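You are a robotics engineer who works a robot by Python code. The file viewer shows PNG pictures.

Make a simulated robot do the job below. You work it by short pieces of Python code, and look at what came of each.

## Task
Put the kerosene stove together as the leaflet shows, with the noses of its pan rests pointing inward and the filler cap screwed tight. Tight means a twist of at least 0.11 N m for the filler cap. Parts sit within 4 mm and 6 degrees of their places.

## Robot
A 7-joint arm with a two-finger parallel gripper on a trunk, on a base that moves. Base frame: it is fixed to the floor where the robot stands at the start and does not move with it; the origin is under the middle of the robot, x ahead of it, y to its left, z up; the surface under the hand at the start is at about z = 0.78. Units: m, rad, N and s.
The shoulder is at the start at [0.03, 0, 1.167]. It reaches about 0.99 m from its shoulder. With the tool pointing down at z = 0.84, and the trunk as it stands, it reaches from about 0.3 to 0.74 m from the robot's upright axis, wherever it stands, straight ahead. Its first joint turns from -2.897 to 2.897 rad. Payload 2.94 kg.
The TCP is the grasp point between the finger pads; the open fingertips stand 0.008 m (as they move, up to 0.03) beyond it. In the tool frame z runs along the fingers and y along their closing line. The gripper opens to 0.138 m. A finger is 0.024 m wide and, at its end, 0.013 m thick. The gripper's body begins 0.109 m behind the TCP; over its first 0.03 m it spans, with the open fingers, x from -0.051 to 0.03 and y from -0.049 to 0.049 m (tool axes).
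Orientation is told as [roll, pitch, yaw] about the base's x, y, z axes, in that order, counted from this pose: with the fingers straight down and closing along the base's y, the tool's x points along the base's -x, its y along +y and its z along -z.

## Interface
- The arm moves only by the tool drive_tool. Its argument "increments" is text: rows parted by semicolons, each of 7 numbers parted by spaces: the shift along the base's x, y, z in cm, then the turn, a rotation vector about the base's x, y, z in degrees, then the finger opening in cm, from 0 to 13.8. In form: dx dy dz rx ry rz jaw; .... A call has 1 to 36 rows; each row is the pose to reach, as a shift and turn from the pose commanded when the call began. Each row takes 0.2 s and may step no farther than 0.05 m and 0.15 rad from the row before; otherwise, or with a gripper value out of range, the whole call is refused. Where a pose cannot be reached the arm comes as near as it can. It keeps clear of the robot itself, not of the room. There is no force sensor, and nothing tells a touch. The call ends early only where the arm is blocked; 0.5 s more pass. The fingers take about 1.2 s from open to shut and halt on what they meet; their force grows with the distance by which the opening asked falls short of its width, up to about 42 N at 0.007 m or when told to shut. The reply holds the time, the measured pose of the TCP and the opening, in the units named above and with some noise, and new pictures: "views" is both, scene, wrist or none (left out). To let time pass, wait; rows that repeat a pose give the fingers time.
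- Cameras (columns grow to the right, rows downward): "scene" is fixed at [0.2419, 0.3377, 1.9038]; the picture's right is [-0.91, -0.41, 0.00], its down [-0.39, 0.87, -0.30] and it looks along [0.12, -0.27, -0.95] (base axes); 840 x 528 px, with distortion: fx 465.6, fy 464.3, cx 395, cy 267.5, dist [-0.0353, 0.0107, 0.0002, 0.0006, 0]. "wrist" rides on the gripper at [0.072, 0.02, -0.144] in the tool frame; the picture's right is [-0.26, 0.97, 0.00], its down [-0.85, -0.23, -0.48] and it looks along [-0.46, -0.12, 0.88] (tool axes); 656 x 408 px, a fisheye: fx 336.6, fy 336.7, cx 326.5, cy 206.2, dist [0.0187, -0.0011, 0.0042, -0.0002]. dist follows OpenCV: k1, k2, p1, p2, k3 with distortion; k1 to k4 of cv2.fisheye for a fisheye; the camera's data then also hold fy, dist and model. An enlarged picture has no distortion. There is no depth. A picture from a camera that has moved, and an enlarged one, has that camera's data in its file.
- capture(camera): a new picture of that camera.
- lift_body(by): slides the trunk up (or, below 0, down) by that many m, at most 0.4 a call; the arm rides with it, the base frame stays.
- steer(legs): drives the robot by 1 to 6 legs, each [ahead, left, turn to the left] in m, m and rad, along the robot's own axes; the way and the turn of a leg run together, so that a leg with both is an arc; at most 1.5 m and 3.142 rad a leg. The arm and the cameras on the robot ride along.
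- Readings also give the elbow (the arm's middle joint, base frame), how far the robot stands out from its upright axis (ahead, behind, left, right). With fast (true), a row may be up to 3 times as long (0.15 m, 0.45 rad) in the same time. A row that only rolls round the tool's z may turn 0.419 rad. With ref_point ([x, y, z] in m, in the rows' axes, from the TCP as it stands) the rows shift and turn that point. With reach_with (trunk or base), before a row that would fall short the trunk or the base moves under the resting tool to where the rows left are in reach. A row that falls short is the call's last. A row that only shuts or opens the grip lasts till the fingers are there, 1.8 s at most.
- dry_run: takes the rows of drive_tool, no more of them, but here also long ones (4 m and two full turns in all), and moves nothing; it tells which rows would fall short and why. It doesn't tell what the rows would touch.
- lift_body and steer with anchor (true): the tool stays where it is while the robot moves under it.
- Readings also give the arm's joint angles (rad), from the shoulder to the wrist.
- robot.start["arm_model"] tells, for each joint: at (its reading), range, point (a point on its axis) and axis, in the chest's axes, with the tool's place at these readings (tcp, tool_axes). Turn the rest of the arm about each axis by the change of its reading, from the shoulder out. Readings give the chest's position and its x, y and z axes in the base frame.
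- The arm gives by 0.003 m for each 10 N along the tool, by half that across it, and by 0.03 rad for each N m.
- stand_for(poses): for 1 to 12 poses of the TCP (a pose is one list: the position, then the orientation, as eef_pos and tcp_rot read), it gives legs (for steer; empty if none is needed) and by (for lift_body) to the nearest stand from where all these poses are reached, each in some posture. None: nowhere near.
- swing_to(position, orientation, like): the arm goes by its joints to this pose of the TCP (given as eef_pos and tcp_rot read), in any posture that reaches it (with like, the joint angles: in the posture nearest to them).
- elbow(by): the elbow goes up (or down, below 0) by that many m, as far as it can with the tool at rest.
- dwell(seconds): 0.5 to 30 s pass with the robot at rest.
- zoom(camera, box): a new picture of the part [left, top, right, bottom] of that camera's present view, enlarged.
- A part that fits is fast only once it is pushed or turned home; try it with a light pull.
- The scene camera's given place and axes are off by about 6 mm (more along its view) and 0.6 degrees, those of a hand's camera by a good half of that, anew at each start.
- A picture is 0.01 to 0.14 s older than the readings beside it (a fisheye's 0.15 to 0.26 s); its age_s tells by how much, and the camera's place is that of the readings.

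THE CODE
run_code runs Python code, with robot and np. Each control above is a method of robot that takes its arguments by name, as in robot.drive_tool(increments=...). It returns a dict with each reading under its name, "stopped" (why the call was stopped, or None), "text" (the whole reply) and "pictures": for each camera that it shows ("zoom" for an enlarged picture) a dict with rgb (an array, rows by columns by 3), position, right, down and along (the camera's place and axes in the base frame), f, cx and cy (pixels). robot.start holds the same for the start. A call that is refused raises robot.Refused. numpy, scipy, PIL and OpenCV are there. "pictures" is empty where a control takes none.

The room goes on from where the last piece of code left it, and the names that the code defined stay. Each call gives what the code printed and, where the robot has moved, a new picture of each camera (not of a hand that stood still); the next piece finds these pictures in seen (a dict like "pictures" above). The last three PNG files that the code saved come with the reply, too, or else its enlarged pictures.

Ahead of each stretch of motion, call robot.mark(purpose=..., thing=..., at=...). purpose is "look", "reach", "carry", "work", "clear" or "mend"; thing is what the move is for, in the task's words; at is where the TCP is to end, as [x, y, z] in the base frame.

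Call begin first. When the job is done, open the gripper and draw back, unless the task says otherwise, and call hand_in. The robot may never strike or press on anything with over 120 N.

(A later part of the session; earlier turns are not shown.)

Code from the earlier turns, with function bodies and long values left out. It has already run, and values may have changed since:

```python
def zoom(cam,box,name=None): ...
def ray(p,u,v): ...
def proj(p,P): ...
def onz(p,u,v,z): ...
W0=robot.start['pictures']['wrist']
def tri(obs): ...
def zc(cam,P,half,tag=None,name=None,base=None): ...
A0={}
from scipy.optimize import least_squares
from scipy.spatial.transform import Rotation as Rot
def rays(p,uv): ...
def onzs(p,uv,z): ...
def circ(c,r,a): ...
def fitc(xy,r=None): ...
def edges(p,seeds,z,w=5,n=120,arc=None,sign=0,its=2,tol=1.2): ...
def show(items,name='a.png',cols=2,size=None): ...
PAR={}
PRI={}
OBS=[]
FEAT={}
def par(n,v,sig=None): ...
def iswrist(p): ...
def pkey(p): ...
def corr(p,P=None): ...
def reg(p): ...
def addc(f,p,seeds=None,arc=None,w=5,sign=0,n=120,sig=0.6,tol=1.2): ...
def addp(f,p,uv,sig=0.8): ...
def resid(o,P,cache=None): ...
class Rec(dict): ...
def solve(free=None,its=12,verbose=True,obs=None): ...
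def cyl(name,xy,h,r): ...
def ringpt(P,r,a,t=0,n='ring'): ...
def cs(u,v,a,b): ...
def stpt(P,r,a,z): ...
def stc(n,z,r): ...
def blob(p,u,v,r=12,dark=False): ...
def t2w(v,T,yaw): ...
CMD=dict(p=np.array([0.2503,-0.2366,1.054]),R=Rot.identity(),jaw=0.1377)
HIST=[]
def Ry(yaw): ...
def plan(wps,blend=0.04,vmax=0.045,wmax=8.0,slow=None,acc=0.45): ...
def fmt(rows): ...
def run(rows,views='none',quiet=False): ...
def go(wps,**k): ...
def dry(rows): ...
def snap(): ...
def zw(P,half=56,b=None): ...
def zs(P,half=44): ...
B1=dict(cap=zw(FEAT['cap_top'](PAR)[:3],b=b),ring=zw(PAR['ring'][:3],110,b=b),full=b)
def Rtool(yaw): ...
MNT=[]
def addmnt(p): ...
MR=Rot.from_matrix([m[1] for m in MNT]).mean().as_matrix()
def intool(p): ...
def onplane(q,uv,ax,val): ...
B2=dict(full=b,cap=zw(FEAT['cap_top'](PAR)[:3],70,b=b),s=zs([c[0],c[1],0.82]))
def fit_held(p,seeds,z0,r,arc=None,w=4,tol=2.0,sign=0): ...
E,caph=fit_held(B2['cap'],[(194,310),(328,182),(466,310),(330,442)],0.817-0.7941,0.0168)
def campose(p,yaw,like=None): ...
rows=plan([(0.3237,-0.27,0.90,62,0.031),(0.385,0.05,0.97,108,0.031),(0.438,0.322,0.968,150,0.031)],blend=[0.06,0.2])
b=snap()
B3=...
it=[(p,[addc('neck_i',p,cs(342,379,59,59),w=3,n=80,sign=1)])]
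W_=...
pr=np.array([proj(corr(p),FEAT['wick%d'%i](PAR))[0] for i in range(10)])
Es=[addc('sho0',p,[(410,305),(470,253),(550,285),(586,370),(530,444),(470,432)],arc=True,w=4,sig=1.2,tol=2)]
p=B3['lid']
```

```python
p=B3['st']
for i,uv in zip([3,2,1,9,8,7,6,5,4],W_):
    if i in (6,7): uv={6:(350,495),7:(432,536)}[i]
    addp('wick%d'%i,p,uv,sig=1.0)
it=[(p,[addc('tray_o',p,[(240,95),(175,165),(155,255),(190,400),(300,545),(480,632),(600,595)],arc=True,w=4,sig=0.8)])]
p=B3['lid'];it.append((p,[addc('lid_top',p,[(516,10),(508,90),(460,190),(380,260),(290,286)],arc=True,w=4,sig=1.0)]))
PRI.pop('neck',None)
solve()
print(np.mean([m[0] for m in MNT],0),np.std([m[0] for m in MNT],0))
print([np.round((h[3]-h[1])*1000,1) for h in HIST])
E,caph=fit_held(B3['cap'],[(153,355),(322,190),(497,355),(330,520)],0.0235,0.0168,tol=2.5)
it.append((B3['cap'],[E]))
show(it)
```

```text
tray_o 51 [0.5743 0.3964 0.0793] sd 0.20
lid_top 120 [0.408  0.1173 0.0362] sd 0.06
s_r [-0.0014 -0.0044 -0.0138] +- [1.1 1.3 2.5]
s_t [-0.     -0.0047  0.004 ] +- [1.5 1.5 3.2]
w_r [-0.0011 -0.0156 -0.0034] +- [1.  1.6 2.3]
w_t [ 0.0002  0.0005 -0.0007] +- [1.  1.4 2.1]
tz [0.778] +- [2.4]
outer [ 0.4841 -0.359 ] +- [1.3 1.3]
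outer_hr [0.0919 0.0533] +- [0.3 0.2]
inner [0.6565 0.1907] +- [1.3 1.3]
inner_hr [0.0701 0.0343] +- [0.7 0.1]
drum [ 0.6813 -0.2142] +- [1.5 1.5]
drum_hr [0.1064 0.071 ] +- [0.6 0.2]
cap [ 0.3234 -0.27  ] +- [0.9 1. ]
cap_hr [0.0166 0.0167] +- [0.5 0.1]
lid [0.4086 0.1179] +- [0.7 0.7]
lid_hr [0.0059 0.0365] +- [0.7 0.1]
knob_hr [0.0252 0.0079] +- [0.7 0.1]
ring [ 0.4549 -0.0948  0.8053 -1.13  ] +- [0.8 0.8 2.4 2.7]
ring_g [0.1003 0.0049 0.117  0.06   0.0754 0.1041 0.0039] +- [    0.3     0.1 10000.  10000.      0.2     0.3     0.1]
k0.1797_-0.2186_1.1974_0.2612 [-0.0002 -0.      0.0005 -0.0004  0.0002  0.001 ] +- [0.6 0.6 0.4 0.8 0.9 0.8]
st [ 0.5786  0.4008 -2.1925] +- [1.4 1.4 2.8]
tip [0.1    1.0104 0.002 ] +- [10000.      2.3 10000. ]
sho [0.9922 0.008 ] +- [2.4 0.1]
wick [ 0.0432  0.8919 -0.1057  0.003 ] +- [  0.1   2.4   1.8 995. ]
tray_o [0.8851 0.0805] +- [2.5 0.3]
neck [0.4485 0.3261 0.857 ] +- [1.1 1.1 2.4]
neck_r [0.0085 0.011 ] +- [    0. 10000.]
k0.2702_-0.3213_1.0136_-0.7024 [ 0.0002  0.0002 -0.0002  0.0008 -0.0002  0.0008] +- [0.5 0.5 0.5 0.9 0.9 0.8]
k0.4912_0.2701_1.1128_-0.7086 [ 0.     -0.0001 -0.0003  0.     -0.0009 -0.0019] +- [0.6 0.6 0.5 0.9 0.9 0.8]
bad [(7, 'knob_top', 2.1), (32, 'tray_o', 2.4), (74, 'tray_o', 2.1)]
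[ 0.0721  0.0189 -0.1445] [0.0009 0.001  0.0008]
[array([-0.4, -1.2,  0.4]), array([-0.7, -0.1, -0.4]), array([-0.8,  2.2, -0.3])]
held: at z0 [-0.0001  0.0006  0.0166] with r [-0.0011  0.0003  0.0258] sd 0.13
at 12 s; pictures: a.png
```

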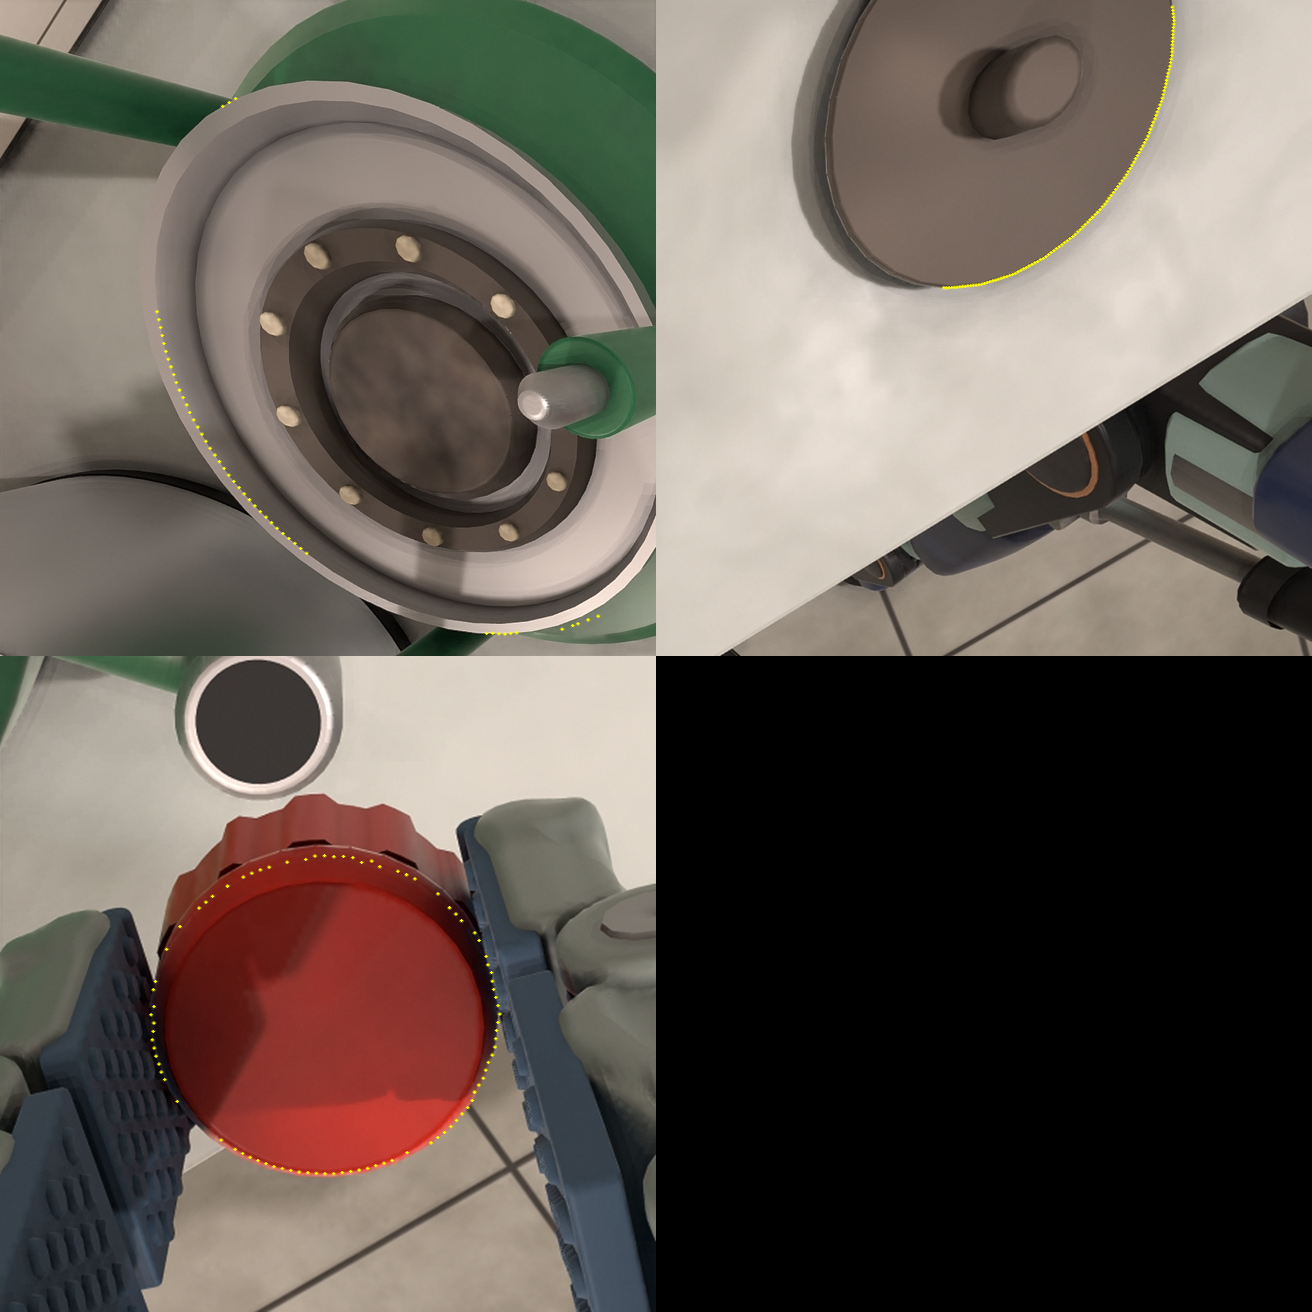

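```python
OBS.pop(74);solve(verbose=['neck','st','tz','w_r','w_t','sho','tip','wick'])
MP=np.array([0.072,0.0195,-0.144])
def rel(P,p):
    """world point -> tool frame, as seen from picture p"""
    q=corr(p);t=intool(p);Rq=np.array([q['right'],q['down'],q['along']]);Rt=np.array([t['right'],t['down'],t['along']])
    return t['position']+Rt.T@(Rq@(np.array(P)-q['position']))
nt=rel(PAR['neck'],B3['neck']);print('neck in tool',nt,'-> world by cmd',CMD['p']+Rtool(150)@nt)
E,caph=fit_held(B2['cap'],[(194,310),(328,182),(466,310),(330,442)],0.0229,0.0166)
E,caph=fit_held(B3['cap'],[(153,355),(322,190),(497,355),(330,520)],0.0229,0.0166,tol=2.5)
```

```text
w_r [-0.0013 -0.015  -0.0031] +- [1.  1.7 2.3]
w_t [ 0.      0.0004 -0.0007] +- [1.  1.4 2.1]
tz [0.7779] +- [2.4]
st [ 0.5787  0.4009 -2.1924] +- [1.4 1.4 2.8]
tip [0.1    1.0102 0.002 ] +- [10000.      2.3 10000. ]
sho [0.9921 0.008 ] +- [2.4 0.1]
wick [ 0.0433  0.8916 -0.1059  0.003 ] +- [  0.1   2.4   1.8 995. ]
neck [0.4485 0.3261 0.857 ] +- [1.1 1.1 2.4]
bad [(7, 'knob_top', 2.1)]
neck in tool [ 0.0073 -0.0074  0.1115] -> world by cmd [0.448  0.3248 0.8565]
held: at z0 [0.0004 0.0001 0.0166] with r [0.0004 0.0001 0.0229] sd 0.12
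held: at z0 [0.0001 0.     0.0165] with r [-0.0002 -0.0001  0.0238] sd 0.13
at 12 s; pictures: none, as the robot has not moved
```

```python
N=np.array([0.4482,0.3253])
robot.mark(purpose='carry',thing='filler cap',at=[N[0],N[1],0.889])
go([(N[0],N[1],0.925,150,0.031),(N[0],N[1],0.8895,150,0.031)],blend=0.02,vmax=0.03,slow=(0.012,0.006))
b=snap();addmnt(b)
B4=dict(full=b,cap=zoom('wrist',[276,100,388,212]),st=zoom('wrist',[0,30,260,290]),s=zs([0.46,0.325,0.88]))
show([(B4[k],[]) for k in ('cap','s')],'b.png')
E,caph=fit_held(B4['cap'],[(153,460),(322,296),(497,460),(330,626)],0.0229,0.0166,tol=2.5)
print(rel(PAR['neck'],b))
```

```text
n 7 t 13.9 eef [0.4474, 0.3262, 0.8901] err [-0.8  0.9  0.6] rot [  0.11  -0.17 150.11] w 0.0329 q [-0.295, 0.595, 0.314, 2.065, -0.342, 0.532, -1.765] chest z 1.1663
held: at z0 [ 0.0001 -0.      0.0167] with r [0.0007 0.0002 0.0215] sd 0.11
[ 0.0001 -0.0014  0.0317]
at 14 s; pictures: scene, wrist, b.png
```

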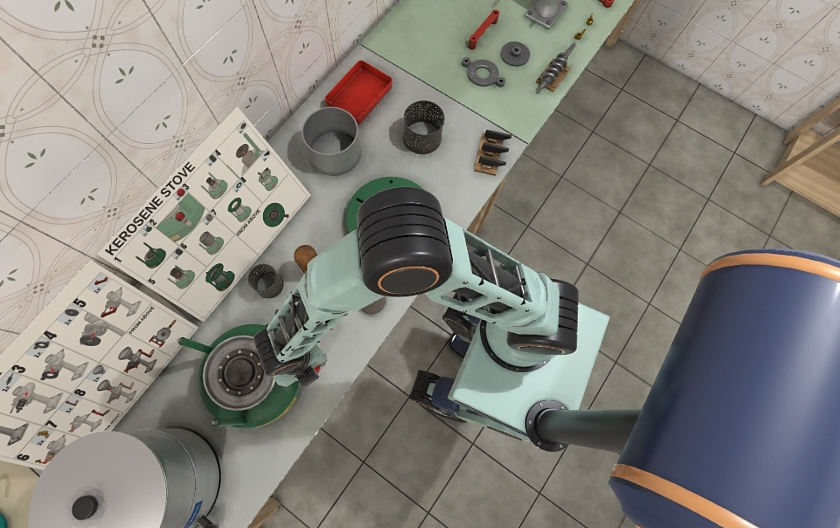

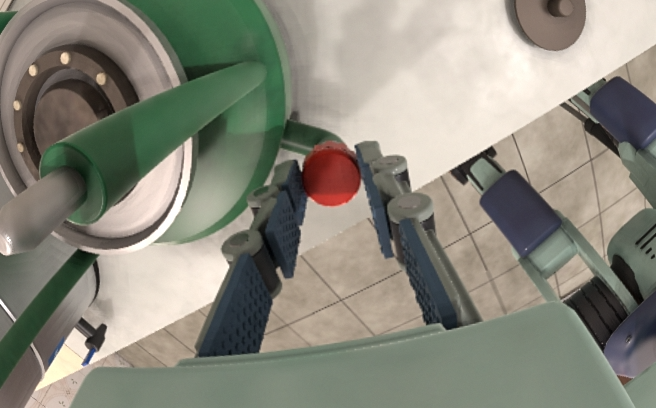

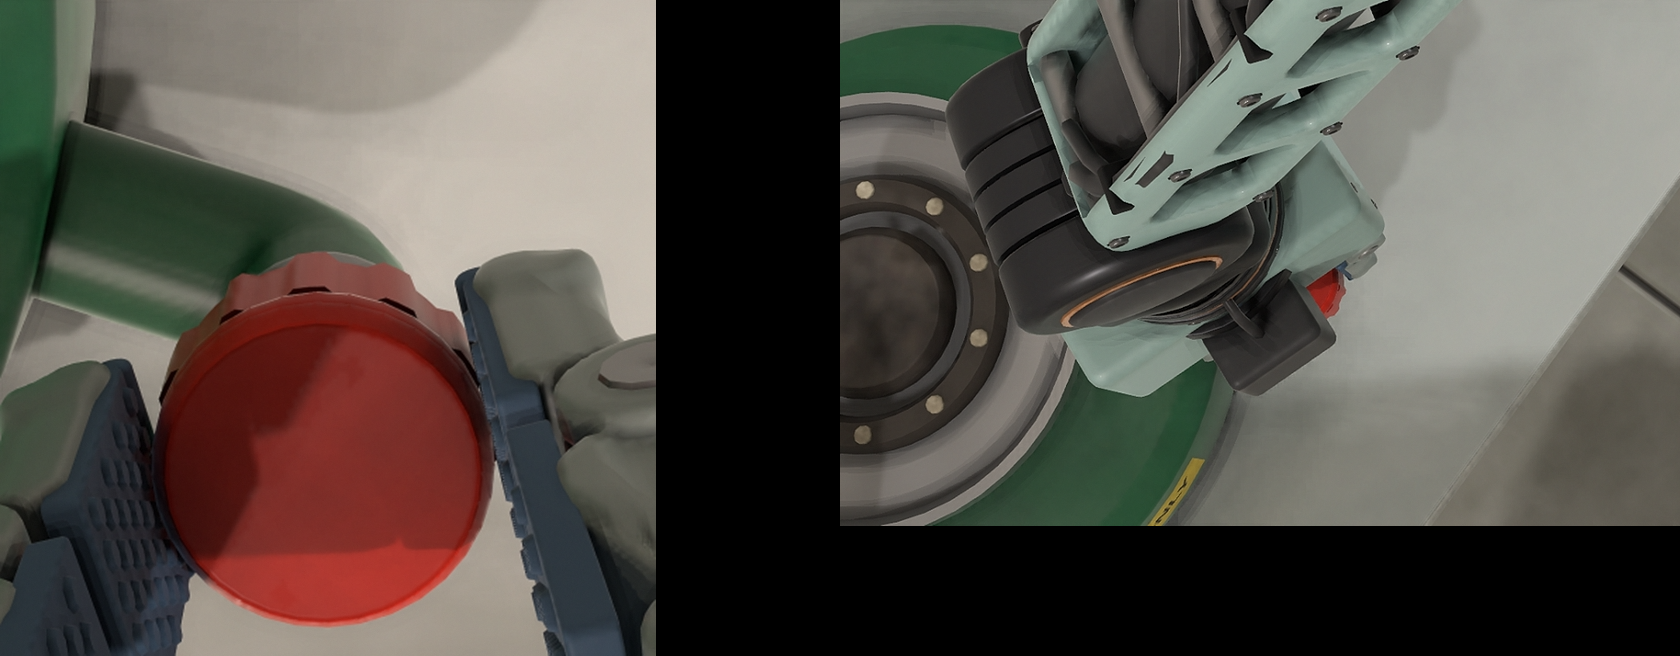

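```python
def tool_from(q):
    """true tool pose (pos, R) from a corrected camera pose"""
    t=intool(q);Rq=np.array([q['right'],q['down'],q['along']]).T;Rt=np.array([t['right'],t['down'],t['along']]).T
    R=Rq@Rt.T;return q['position']-R@t['position'],R
def autowicks(p,ids=range(10),sig=1.0,off=(0,0)):
    Es=[];q=corr(p)
    for i in ids:
        P=FEAT['wick%d'%i](PAR);u,v=proj(q,P)[0]+off;r=int(0.0048*p['f']/((P-q['position'])@q['along']))
        if not(r+3<u<p['rgb'].shape[1]-r-3 and r+3<v<p['rgb'].shape[0]-r-3): continue
        try:
            u,v=blob(p,u,v,r);u,v=blob(p,u,v,r)
        except Exception: continue
        Es.append(addp('wick%d'%i,p,(u,v),sig))
    return np.vstack(Es) if Es else np.zeros((0,2))
def report(p):
    P,R=tool_from(corr(p));print('tool',P,'minus cmd',np.round((P-CMD['p'])*1000,2),'rot err deg',np.round(np.degrees(Rot.from_matrix(R@Rtool(CMD['yaw']).T).as_rotvec()),2))
    return P,R
p=B4['st'];q=corr(p);a=np.linspace(0,6.28,40)
B4['lid']=zoom('wrist',[495,0,607,112])
show([(p,[np.array([proj(q,FEAT['wick%d'%i](PAR))[0] for i in range(10)]),proj(q,circ(FEAT['sho0'](PAR)[:3],0.008,a)),proj(q,FEAT['tip0'](PAR))]),(B4['lid'],[proj(corr(B4['lid']),circ(FEAT['lid_top'](PAR)[:3],0.0365,a))])])
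```

```text
at 14 s; pictures: a.png
```

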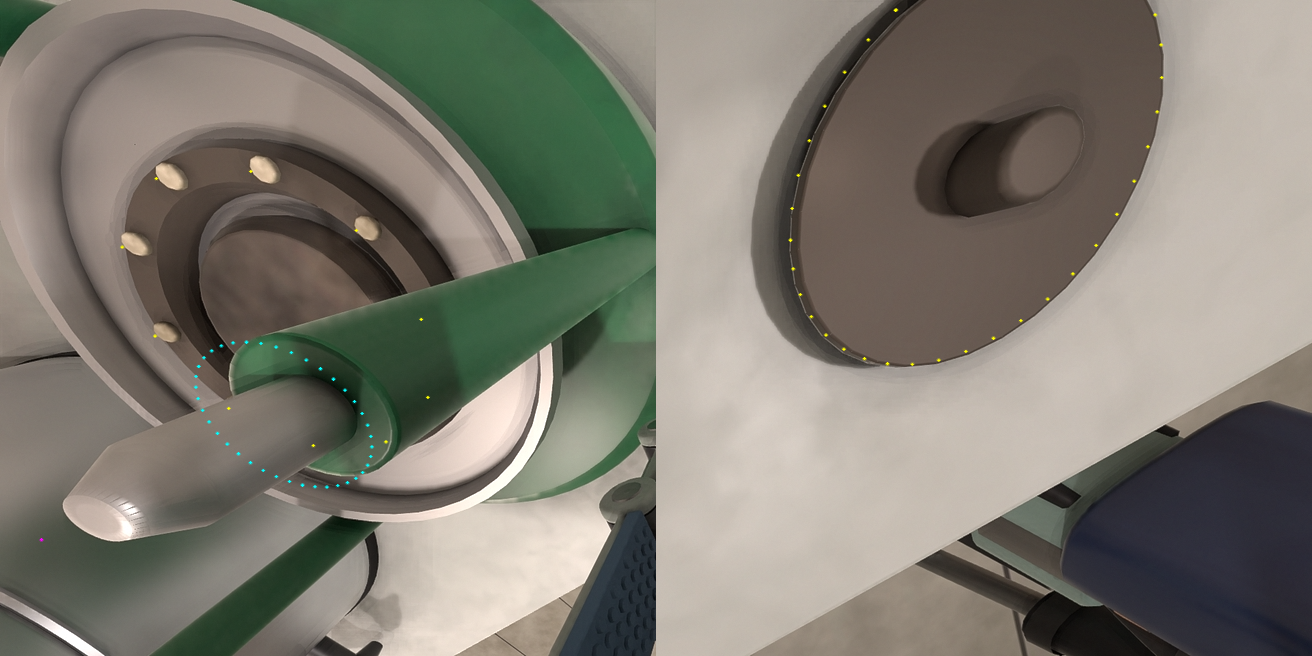

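```python
POSESIG=[0.001]*3+[0.0015]*3
for k in PAR:
    if k.startswith('k0'): PRI[k]=(np.zeros(6),np.array(POSESIG))
p=B4['st'];Es=[autowicks(p,[1,2,3,4,5],off=(13,-3))]
Es.append(addc('sho0',p,[(232,390),(240,348),(280,332),(350,360),(398,430),(360,476),(315,468)],arc=True,w=4,sig=1.5,tol=2.5))
Es.append(addp('tip0',p,(95,516),2.5))
it=[(p,Es)]
p=B4['lid'];it.append((p,[addc('lid_top',p,[(500,10),(507,70),(470,210),(370,320),(260,366)],arc=True,w=4,sig=1.0)]))
solve();report(B4['st']);show(it)
print(rel(PAR['neck'],b))
```

```text
sho0 111 [0.5186 0.3162 0.0077] sd 0.07
lid_top 120 [0.407  0.1177 0.036 ] sd 0.06
s_r [-0.0016 -0.0048 -0.0138] +- [1.1 1.4 3. ]
s_t [ 0.0007 -0.005   0.0046] +- [1.6 1.5 3.8]
w_r [-0.0006 -0.0137 -0.0026] +- [1.1 1.9 2.8]
w_t [-0.0004  0.0004 -0.0008] +- [1.3 1.5 2.1]
tz [0.778] +- [2.5]
outer [ 0.4838 -0.359 ] +- [1.7 1.8]
outer_hr [0.0919 0.0533] +- [0.4 0.2]
inner [0.6562 0.1904] +- [1.7 1.6]
inner_hr [0.0701 0.0343] +- [0.7 0.2]
drum [ 0.6809 -0.2144] +- [1.9 1.9]
drum_hr [0.1063 0.0709] +- [0.6 0.3]
cap [ 0.3233 -0.27  ] +- [1.2 1.3]
cap_hr [0.0166 0.0167] +- [0.5 0.1]
lid [0.4082 0.1178] +- [0.9 0.9]
lid_hr [0.0065 0.0364] +- [0.7 0.2]
knob_hr [0.0257 0.0079] +- [0.7 0.1]
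ring [ 0.4546 -0.0949  0.8056 -1.13  ] +- [1.1 1.1 2.5 3.2]
ring_g [0.1002 0.0049 0.117  0.06   0.0753 0.104  0.0039] +- [    0.4     0.1 10000.  10000.      0.3     0.4     0.1]
k0.1797_-0.2186_1.1974_0.2612 [-0.     -0.0001  0.0006 -0.0011  0.0005  0.0011] +- [0.9 0.9 0.7 1.1 1.2 1. ]
st [ 0.5787  0.4005 -2.1941] +- [1.8 1.7 3.3]
tip [0.1   1.009 0.002] +- [10000.      2.3 10000. ]
sho [0.9908 0.008 ] +- [2.4 0.1]
wick [ 0.0433  0.8902 -0.1052  0.003 ] +- [  0.2   2.5   1.7 995. ]
tray_o [0.8894 0.0792] +- [2.6 0.3]
neck [0.4483 0.3256 0.8562] +- [1.3 1.3 2.5]
neck_r [0.0085 0.011 ] +- [    0. 10000.]
k0.2702_-0.3213_1.0136_-0.7024 [-0.0001  0.0001 -0.0001  0.0014 -0.0007  0.0015] +- [0.8 0.8 0.7 1.2 1.3 1.1]
k0.4912_0.2701_1.1128_-0.7086 [-0.0004 -0.0005 -0.0012 -0.0003 -0.0004 -0.0039] +- [0.7 0.7 0.6 1.  1.  1. ]
k0.5011_0.2721_1.0324_-0.7077 [ 0.0005  0.0006  0.0007 -0.0002 -0.0007  0.0009] +- [0.7 0.7 0.6 1.1 1.  1. ]
bad [(7, 'knob_top', 2.0)]
tool [0.4484 0.3254 0.8893] minus cmd [ 0.22  0.15 -0.21] rot err deg [0.04 0.13 0.27]
[-0.0001 -0.0001  0.0331]
at 14 s; pictures: a.png
```

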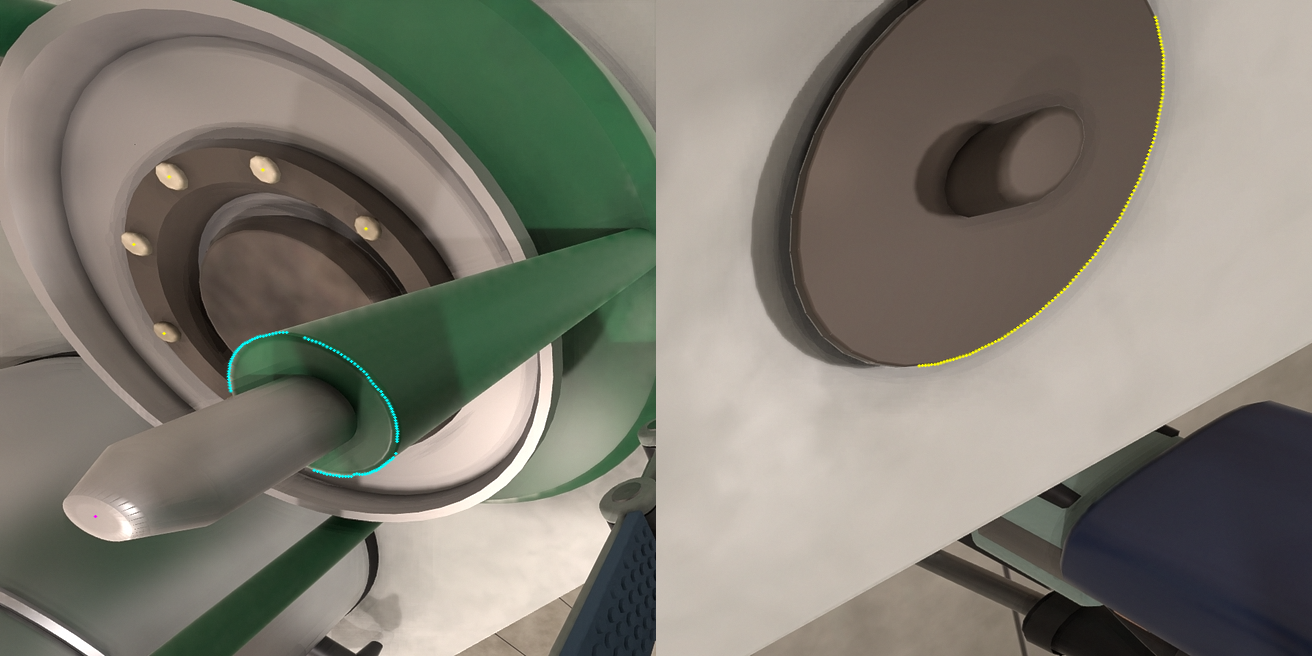

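```python
POSE={}
def setprior(k):
    p,h,wc=POSE[k]
    Rg=np.array([p['right'],p['down'],p['along']]).T
    Rc=Rtool(h[2]);Re=Rot.from_euler('xyz',h[4]).as_matrix()@np.diag([-1,1,-1.])
    dp=[h[1]+Rc@MP-p['position'],h[3]+Rc@MP-p['position'],np.zeros(3)]
    dr=[Rot.from_matrix(Rc@MR@Rg.T).as_rotvec(),Rot.from_matrix(Re@MR@Rg.T).as_rotvec(),np.zeros(3)]
    wp=np.array([wc/0.0005**2,1/0.0009**2,1/0.0009**2]);wr=np.array([wc/0.002**2,1/0.0017**2,1/0.0017**2])
    m=np.r_[wp@np.array(dp)/wp.sum(),wr@np.array(dr)/wr.sum()]
    PRI[k]=(m,np.r_[[wp.sum()**-.5*1.2]*3,[wr.sum()**-.5]*3])
    if k not in PAR: PAR[k]=m.copy()
def regpose(p,h,wc=1.0):
    POSE[pkey(p)]=({k:v for k,v in p.items() if k!='rgb'},h,wc);setprior(pkey(p))
def remount():
    global MP,MR
    ps=[];rs=[]
    for k,(p,h,wc) in POSE.items():
        if wc<1: continue
        R=Rtool(h[2]);ps.append(R.T@(p['position']-h[1]));rs.append(R.T@np.array([p['right'],p['down'],p['along']]).T)
    MP=np.clip(np.mean(ps,0),[0.0715,0.0195,-0.1445],[0.0725,0.0205,-0.1435]);MR=Rot.from_matrix(rs).mean().as_matrix()
    for k in POSE: setprior(k)
    return np.mean(ps,0)
regpose(W0,(0,np.array([0.2503,-0.2366,1.054]),0.0,np.array(robot.start['eef_pos']),np.zeros(3)))
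for B,i in ((B1,0),(B2,1),(B3,2),(B4,3)): regpose(B['full'],HIST[i])
print(remount());solve(verbose=['neck','st','tz','w_r','w_t','sho','tip','wick'])
report(B4['st'])
def snap(wc=1.0):
    p=robot.capture(camera='wrist')['pictures']['wrist'];regpose(p,HIST[-1],wc);return p
run([[N[0],N[1],0.887,150,0.031],[N[0],N[1],0.8845,150,0.031]])
b=snap(0.0)
B5=dict(full=b,cap=zoom('wrist',[276,100,388,212]),st=zoom('wrist',[0,30,260,290]))
show([(B5['cap'],[]),(B5['st'],[])])
E,caph=fit_held(B5['cap'],[(153,460),(322,296),(497,460),(330,626)],0.0229,0.0166,tol=2.5)
```

```text
[ 0.0721  0.019  -0.1442]
w_r [-0.0009 -0.0142 -0.0048] +- [0.9 1.5 2. ]
w_t [-0.0003  0.0014 -0.0004] +- [0.8 1.3 2. ]
tz [0.7782] +- [2.4]
st [ 0.5772  0.401  -2.1923] +- [1.2 1.2 2.5]
tip [0.1    1.0096 0.002 ] +- [10000.      2.3 10000. ]
sho [0.9916 0.008 ] +- [2.3 0. ]
wick [ 0.0432  0.8913 -0.1054  0.003 ] +- [  0.1   2.4   1.7 995. ]
neck [0.4472 0.3262 0.8571] +- [0.9 0.9 2.4]
bad [(7, 'knob_top', 2.0)]
tool [0.448  0.3256 0.8895] minus cmd [-0.21  0.26 -0.03] rot err deg [-0.   0.1  0.2]
n 2 t 14.8 eef [0.448, 0.3265, 0.8866] err [-0.2  1.2  2.1] rot [  0.    -0.17 150.23] w 0.0324 q [-0.295, 0.602, 0.312, 2.065, -0.347, 0.527, -1.763] chest z 1.1659
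held: at z0 [-0.0014 -0.0003  0.0168] with r [-0.0005 -0.0001  0.0209] sd 0.11
at 15 s; pictures: scene, wrist, a.png
```

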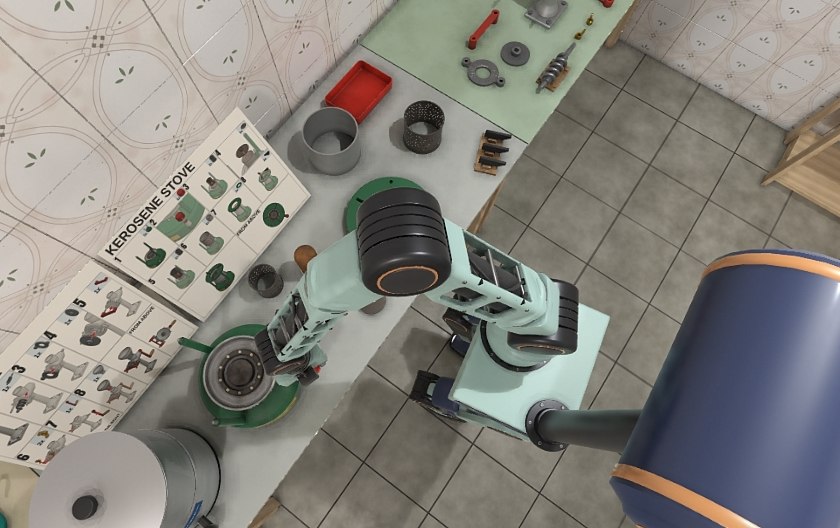

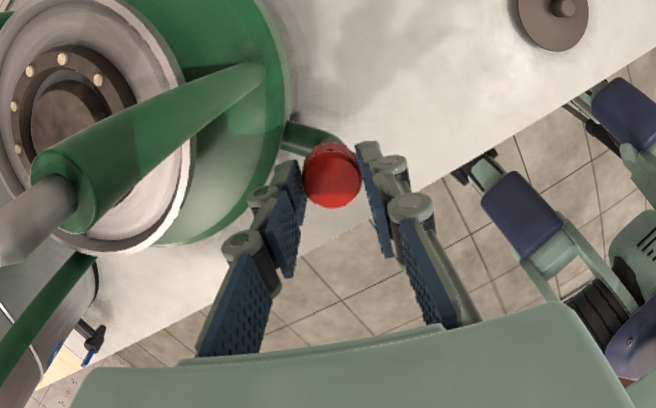

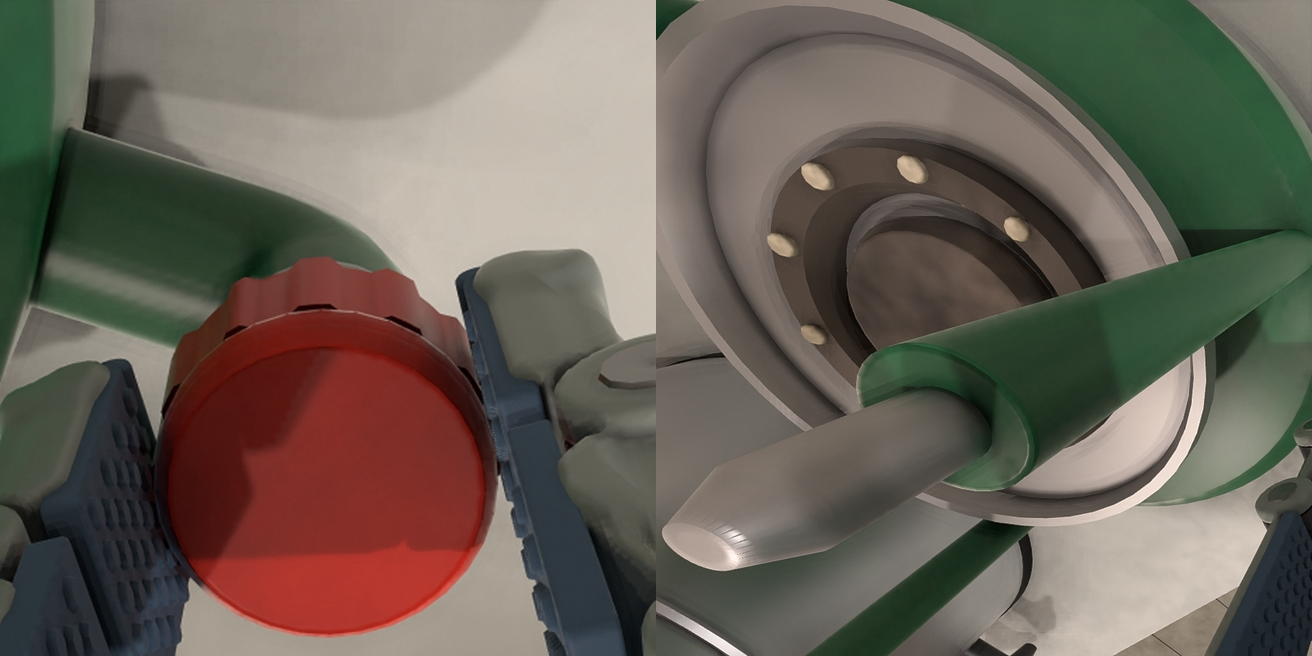

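```python
robot.mark(purpose='work',thing='filler cap',at=[N[0],N[1],0.8845])
def roll(to,jaw,step=21,z=None):
    d=to-CMD['yaw'];n=int(np.ceil(abs(d)/step))+1
    w=np.ones(n);w[0]=w[-1]=0.5
    if n==1:w[:]=1
    s=np.cumsum(w)/w.sum()
    return np.array([[*CMD['p'],CMD['yaw']+d*x,jaw] for x in s])
rows=roll(-122,0.031);dry(rows);run(rows)
b=snap(0.0)
B6=dict(full=b,cap=zoom('wrist',[276,100,388,212]),s=zs([0.53,0.37,0.88],60))
show([(B6['cap'],[]),(B6['s'],[])])
E,caph=fit_held(B6['cap'],[(153,465),(322,305),(497,465),(330,632)],0.0229,0.0166,tol=2.5)
```

```text
every row is in reach
n 14 t 17.9 eef [0.4476, 0.3284, 0.8849] err [-0.6  3.1  0.4] rot [  -0.23    0.17 -121.87] w 0.0324 q [-1.225, 0.768, -0.813, 2.068, 0.902, 0.707, 1.936] chest z 1.167
held: at z0 [-0.0017 -0.0006  0.017 ] with r [ 0.0001 -0.0001  0.0187] sd 0.10
at 18 s; pictures: scene, wrist, a.png
```

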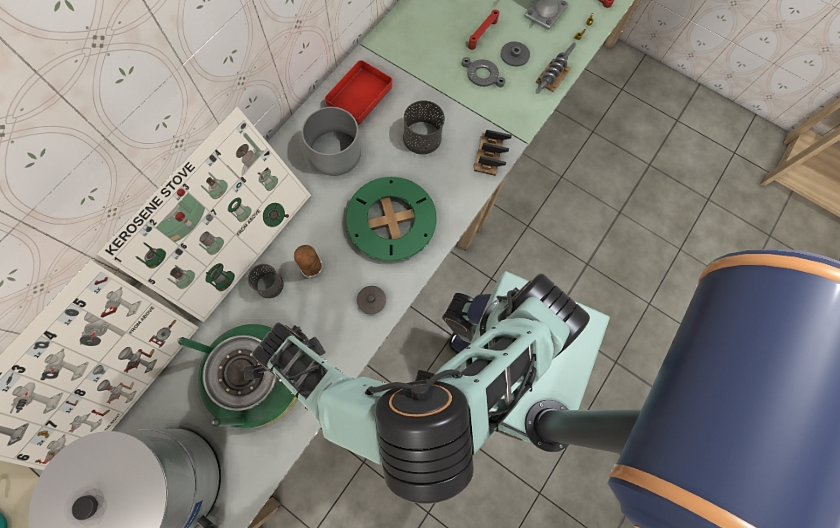

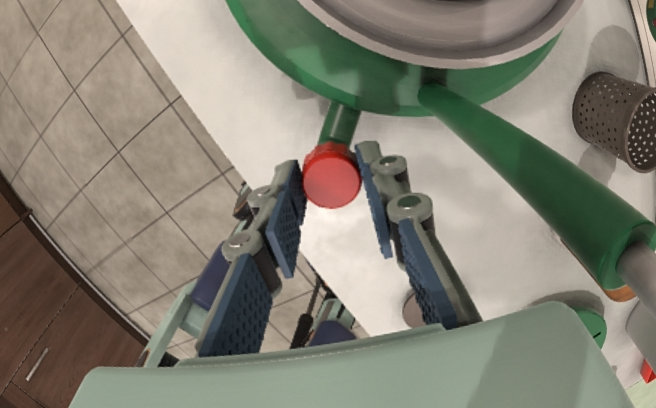

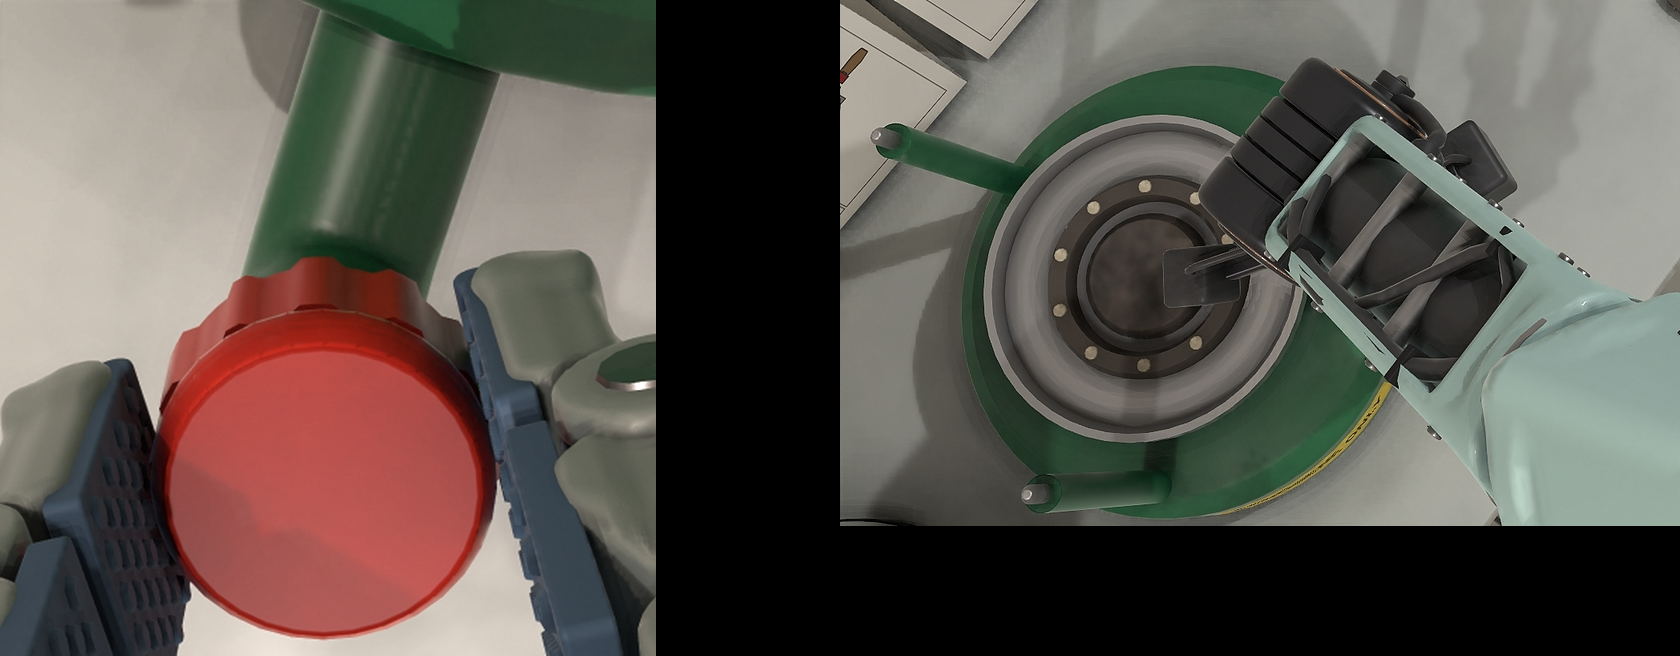

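```python
def stove_shift(p,ids=range(10)):
    q=corr(p);d=[]
    for i in ids:
        P=FEAT['wick%d'%i](PAR);u,v=proj(q,P)[0];r=int(0.0052*p['f']/((P-q['position'])@q['along']))
        u,v=blob(p,u,v,r);u,v=blob(p,u,v,r);d.append((onzs(q,[(u,v)],P[2])[0]-P)[:2]*1000)
    return np.round(np.array(d),1).tolist()
print(stove_shift(B6['s'],[2,3,4,5,6,7,8]))
B6['post']=zoom('wrist',[544,200,656,312]);B6['inner']=zoom('wrist',[544,65,656,177]);B6['tray']=zoom('wrist',[280,0,600,150])
a=np.linspace(0,6.28,40)
def ov(p,*fs):
    q=corr(p);o=[]
    for f in fs:
        c=FEAT[f](PAR);o.append(proj(q,circ(c[:3],c[3],np.linspace(0,6.28,40))) if len(c)>3 else proj(q,c))
    return (p,o)
show([ov(B6['post'],'sho0'),ov(B6['inner'],'inner_top','inner_bot'),ov(B6['tray'],'tray_o')])
```

```text
[[0.1, -0.2], [0.1, -0.1], [0.2, -0.1], [0.2, -0.0], [0.2, 0.0], [0.0, -0.0], [0.1, -0.0]]
at 18 s; pictures: a.png
```

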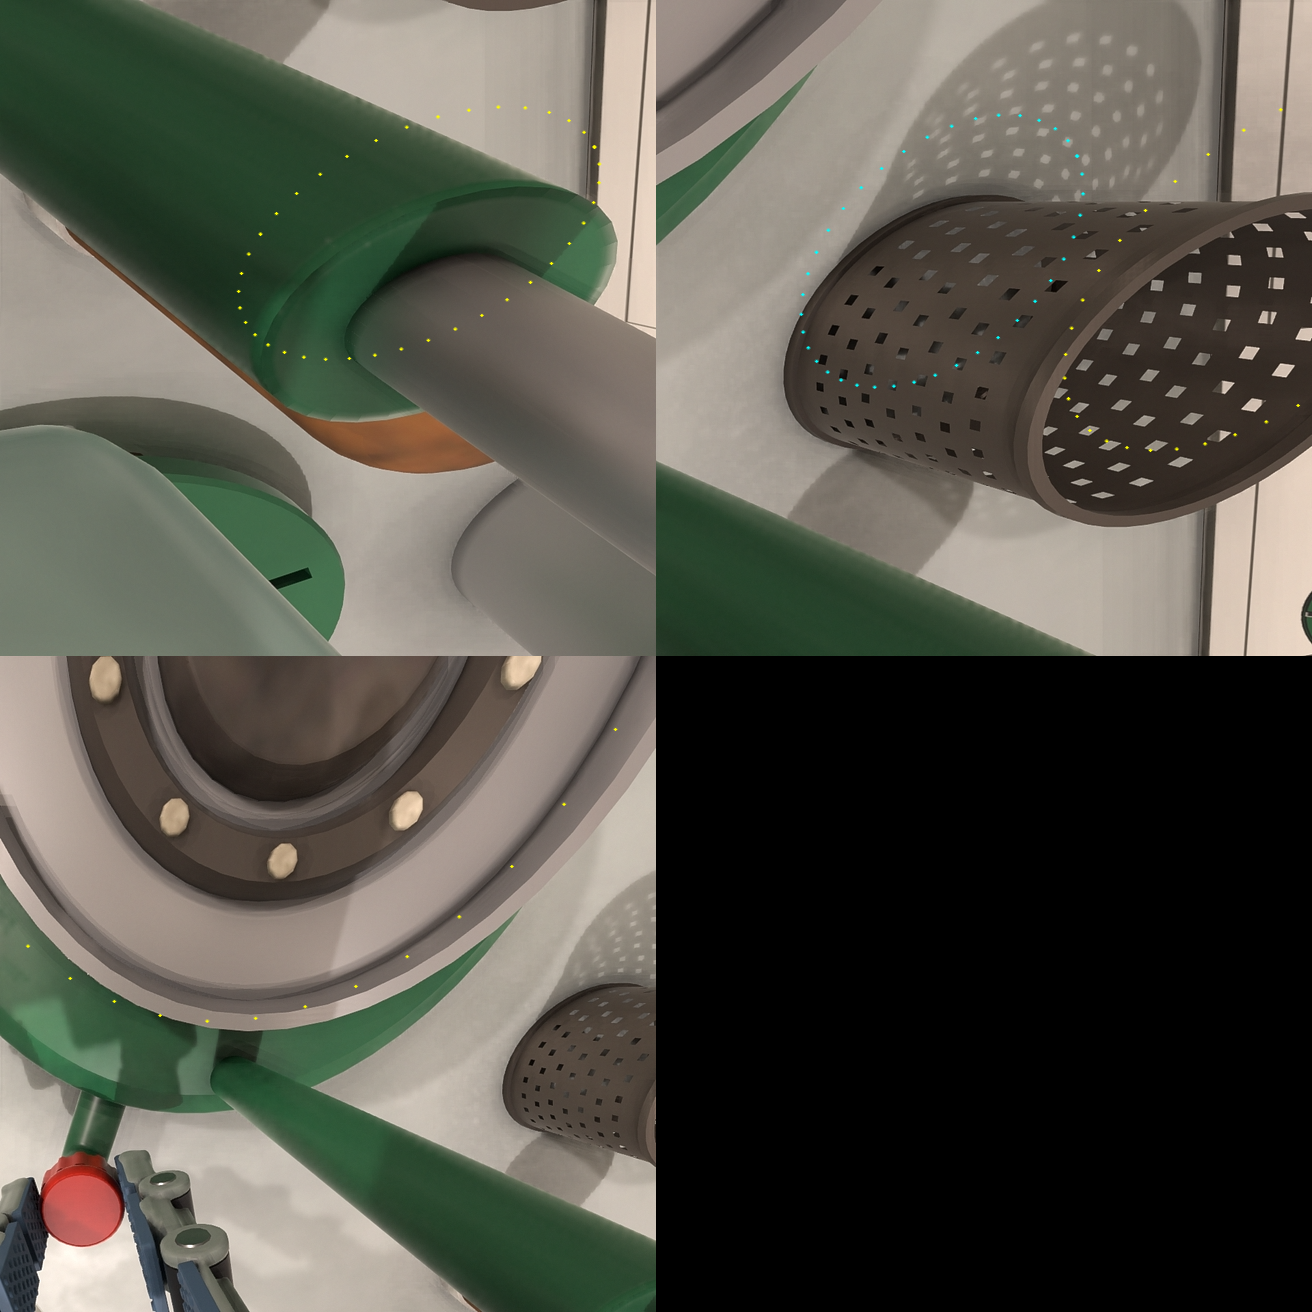

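```python
b2=robot.capture(camera='wrist')['pictures']['wrist']
print({k:v for k,v in b2.items() if k!='rgb'});print({k:v for k,v in b.items() if k!='rgb'});print({k:v for k,v in seen['wrist'].items() if k!='rgb'} if 'wrist' in seen else None)
print(np.abs(b2['rgb'].astype(int)-b['rgb']).mean())
pp=zoom('wrist',[544,65,656,177])
show([ov(pp,'inner_top','inner_bot')])
```

```text
{'position': array([0.5022, 0.3777, 1.0284]), 'right': array([ 0.6826, -0.7308, -0.0037]), 'down': array([-0.6417, -0.6018,  0.4755]), 'along': array([-0.3497, -0.3221, -0.8797]), 'f': 336.6, 'cx': 326.5, 'cy': 206.2, 'fy': 336.7, 'dist': array([ 0.0187, -0.0011,  0.0042, -0.0002]), 'model': 'fisheye', 'age_s': 0.195}
{'position': array([0.5022, 0.3777, 1.0284]), 'right': array([ 0.6826, -0.7308, -0.0037]), 'down': array([-0.6417, -0.6018,  0.4755]), 'along': array([-0.3497, -0.3221, -0.8797]), 'f': 336.6, 'cx': 326.5, 'cy': 206.2, 'fy': 336.7, 'dist': array([ 0.0187, -0.0011,  0.0042, -0.0002]), 'model': 'fisheye', 'age_s': 0.195}
{'position': array([0.5022, 0.3777, 1.0284]), 'right': array([ 0.6826, -0.7308, -0.0037]), 'down': array([-0.6417, -0.6018,  0.4755]), 'along': array([-0.3497, -0.3221, -0.8797]), 'f': 336.6, 'cx': 326.5, 'cy': 206.2, 'fy': 336.7, 'dist': array([ 0.0187, -0.0011,  0.0042, -0.0002]), 'model': 'fisheye', 'age_s': 0.195}
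0.8733124601466603
at 18 s; pictures: a.png
```

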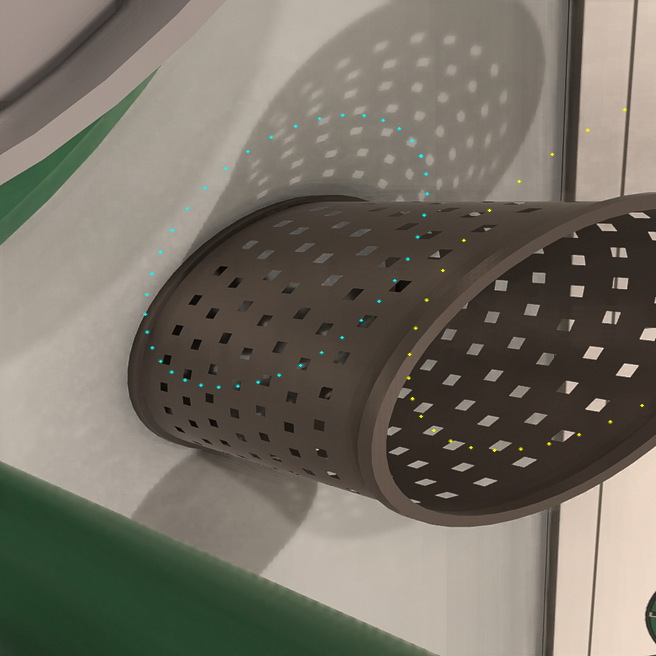

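```python
k=pkey(B4['full']);POSE.pop(k);PRI[k]=(PRI[k][0],np.array([0.001,0.001,0.003,0.002,0.002,0.002]))
robot.mark(purpose='work',thing='filler cap',at=[N[0],N[1],0.8845])
N=np.array([0.4479,0.3256]);
rows=np.vstack([[[*CMD['p'],-122,0.046]],roll(58,0.046),[[*CMD['p'],58,0.0295]]])
run(rows)
b=snap(0.0);B7=dict(cap=zoom('wrist',[276,100,388,212]))
run(np.vstack([roll(-17,0.0295,step=19),[[*CMD['p'],-17,0.0295]]]))
b=snap(0.0);B8=dict(cap=zoom('wrist',[276,100,388,212]),s=zs([0.53,0.37,0.88],60))
show([(B7['cap'],[]),(B8['cap'],[]),(B8['s'],[])])
```

```text
n 12 t 21.2 eef [0.4462, 0.3274, 0.8855] err [-2.   2.1  1. ] rot [ 0.17 -0.06 58.1 ] w 0.0324 q [-0.635, 0.583, -0.087, 2.068, 0.112, 0.494, -0.548] chest z 1.1673
n 6 t 22.6 eef [0.4475, 0.326, 0.8834] err [-0.7  0.7 -1.1] rot [  0.17   0.11 -16.96] w 0.0324 q [-0.911, 0.625, -0.417, 2.066, 0.482, 0.546, 0.442] chest z 1.1666
at 23 s; pictures: scene, wrist, a.png
```

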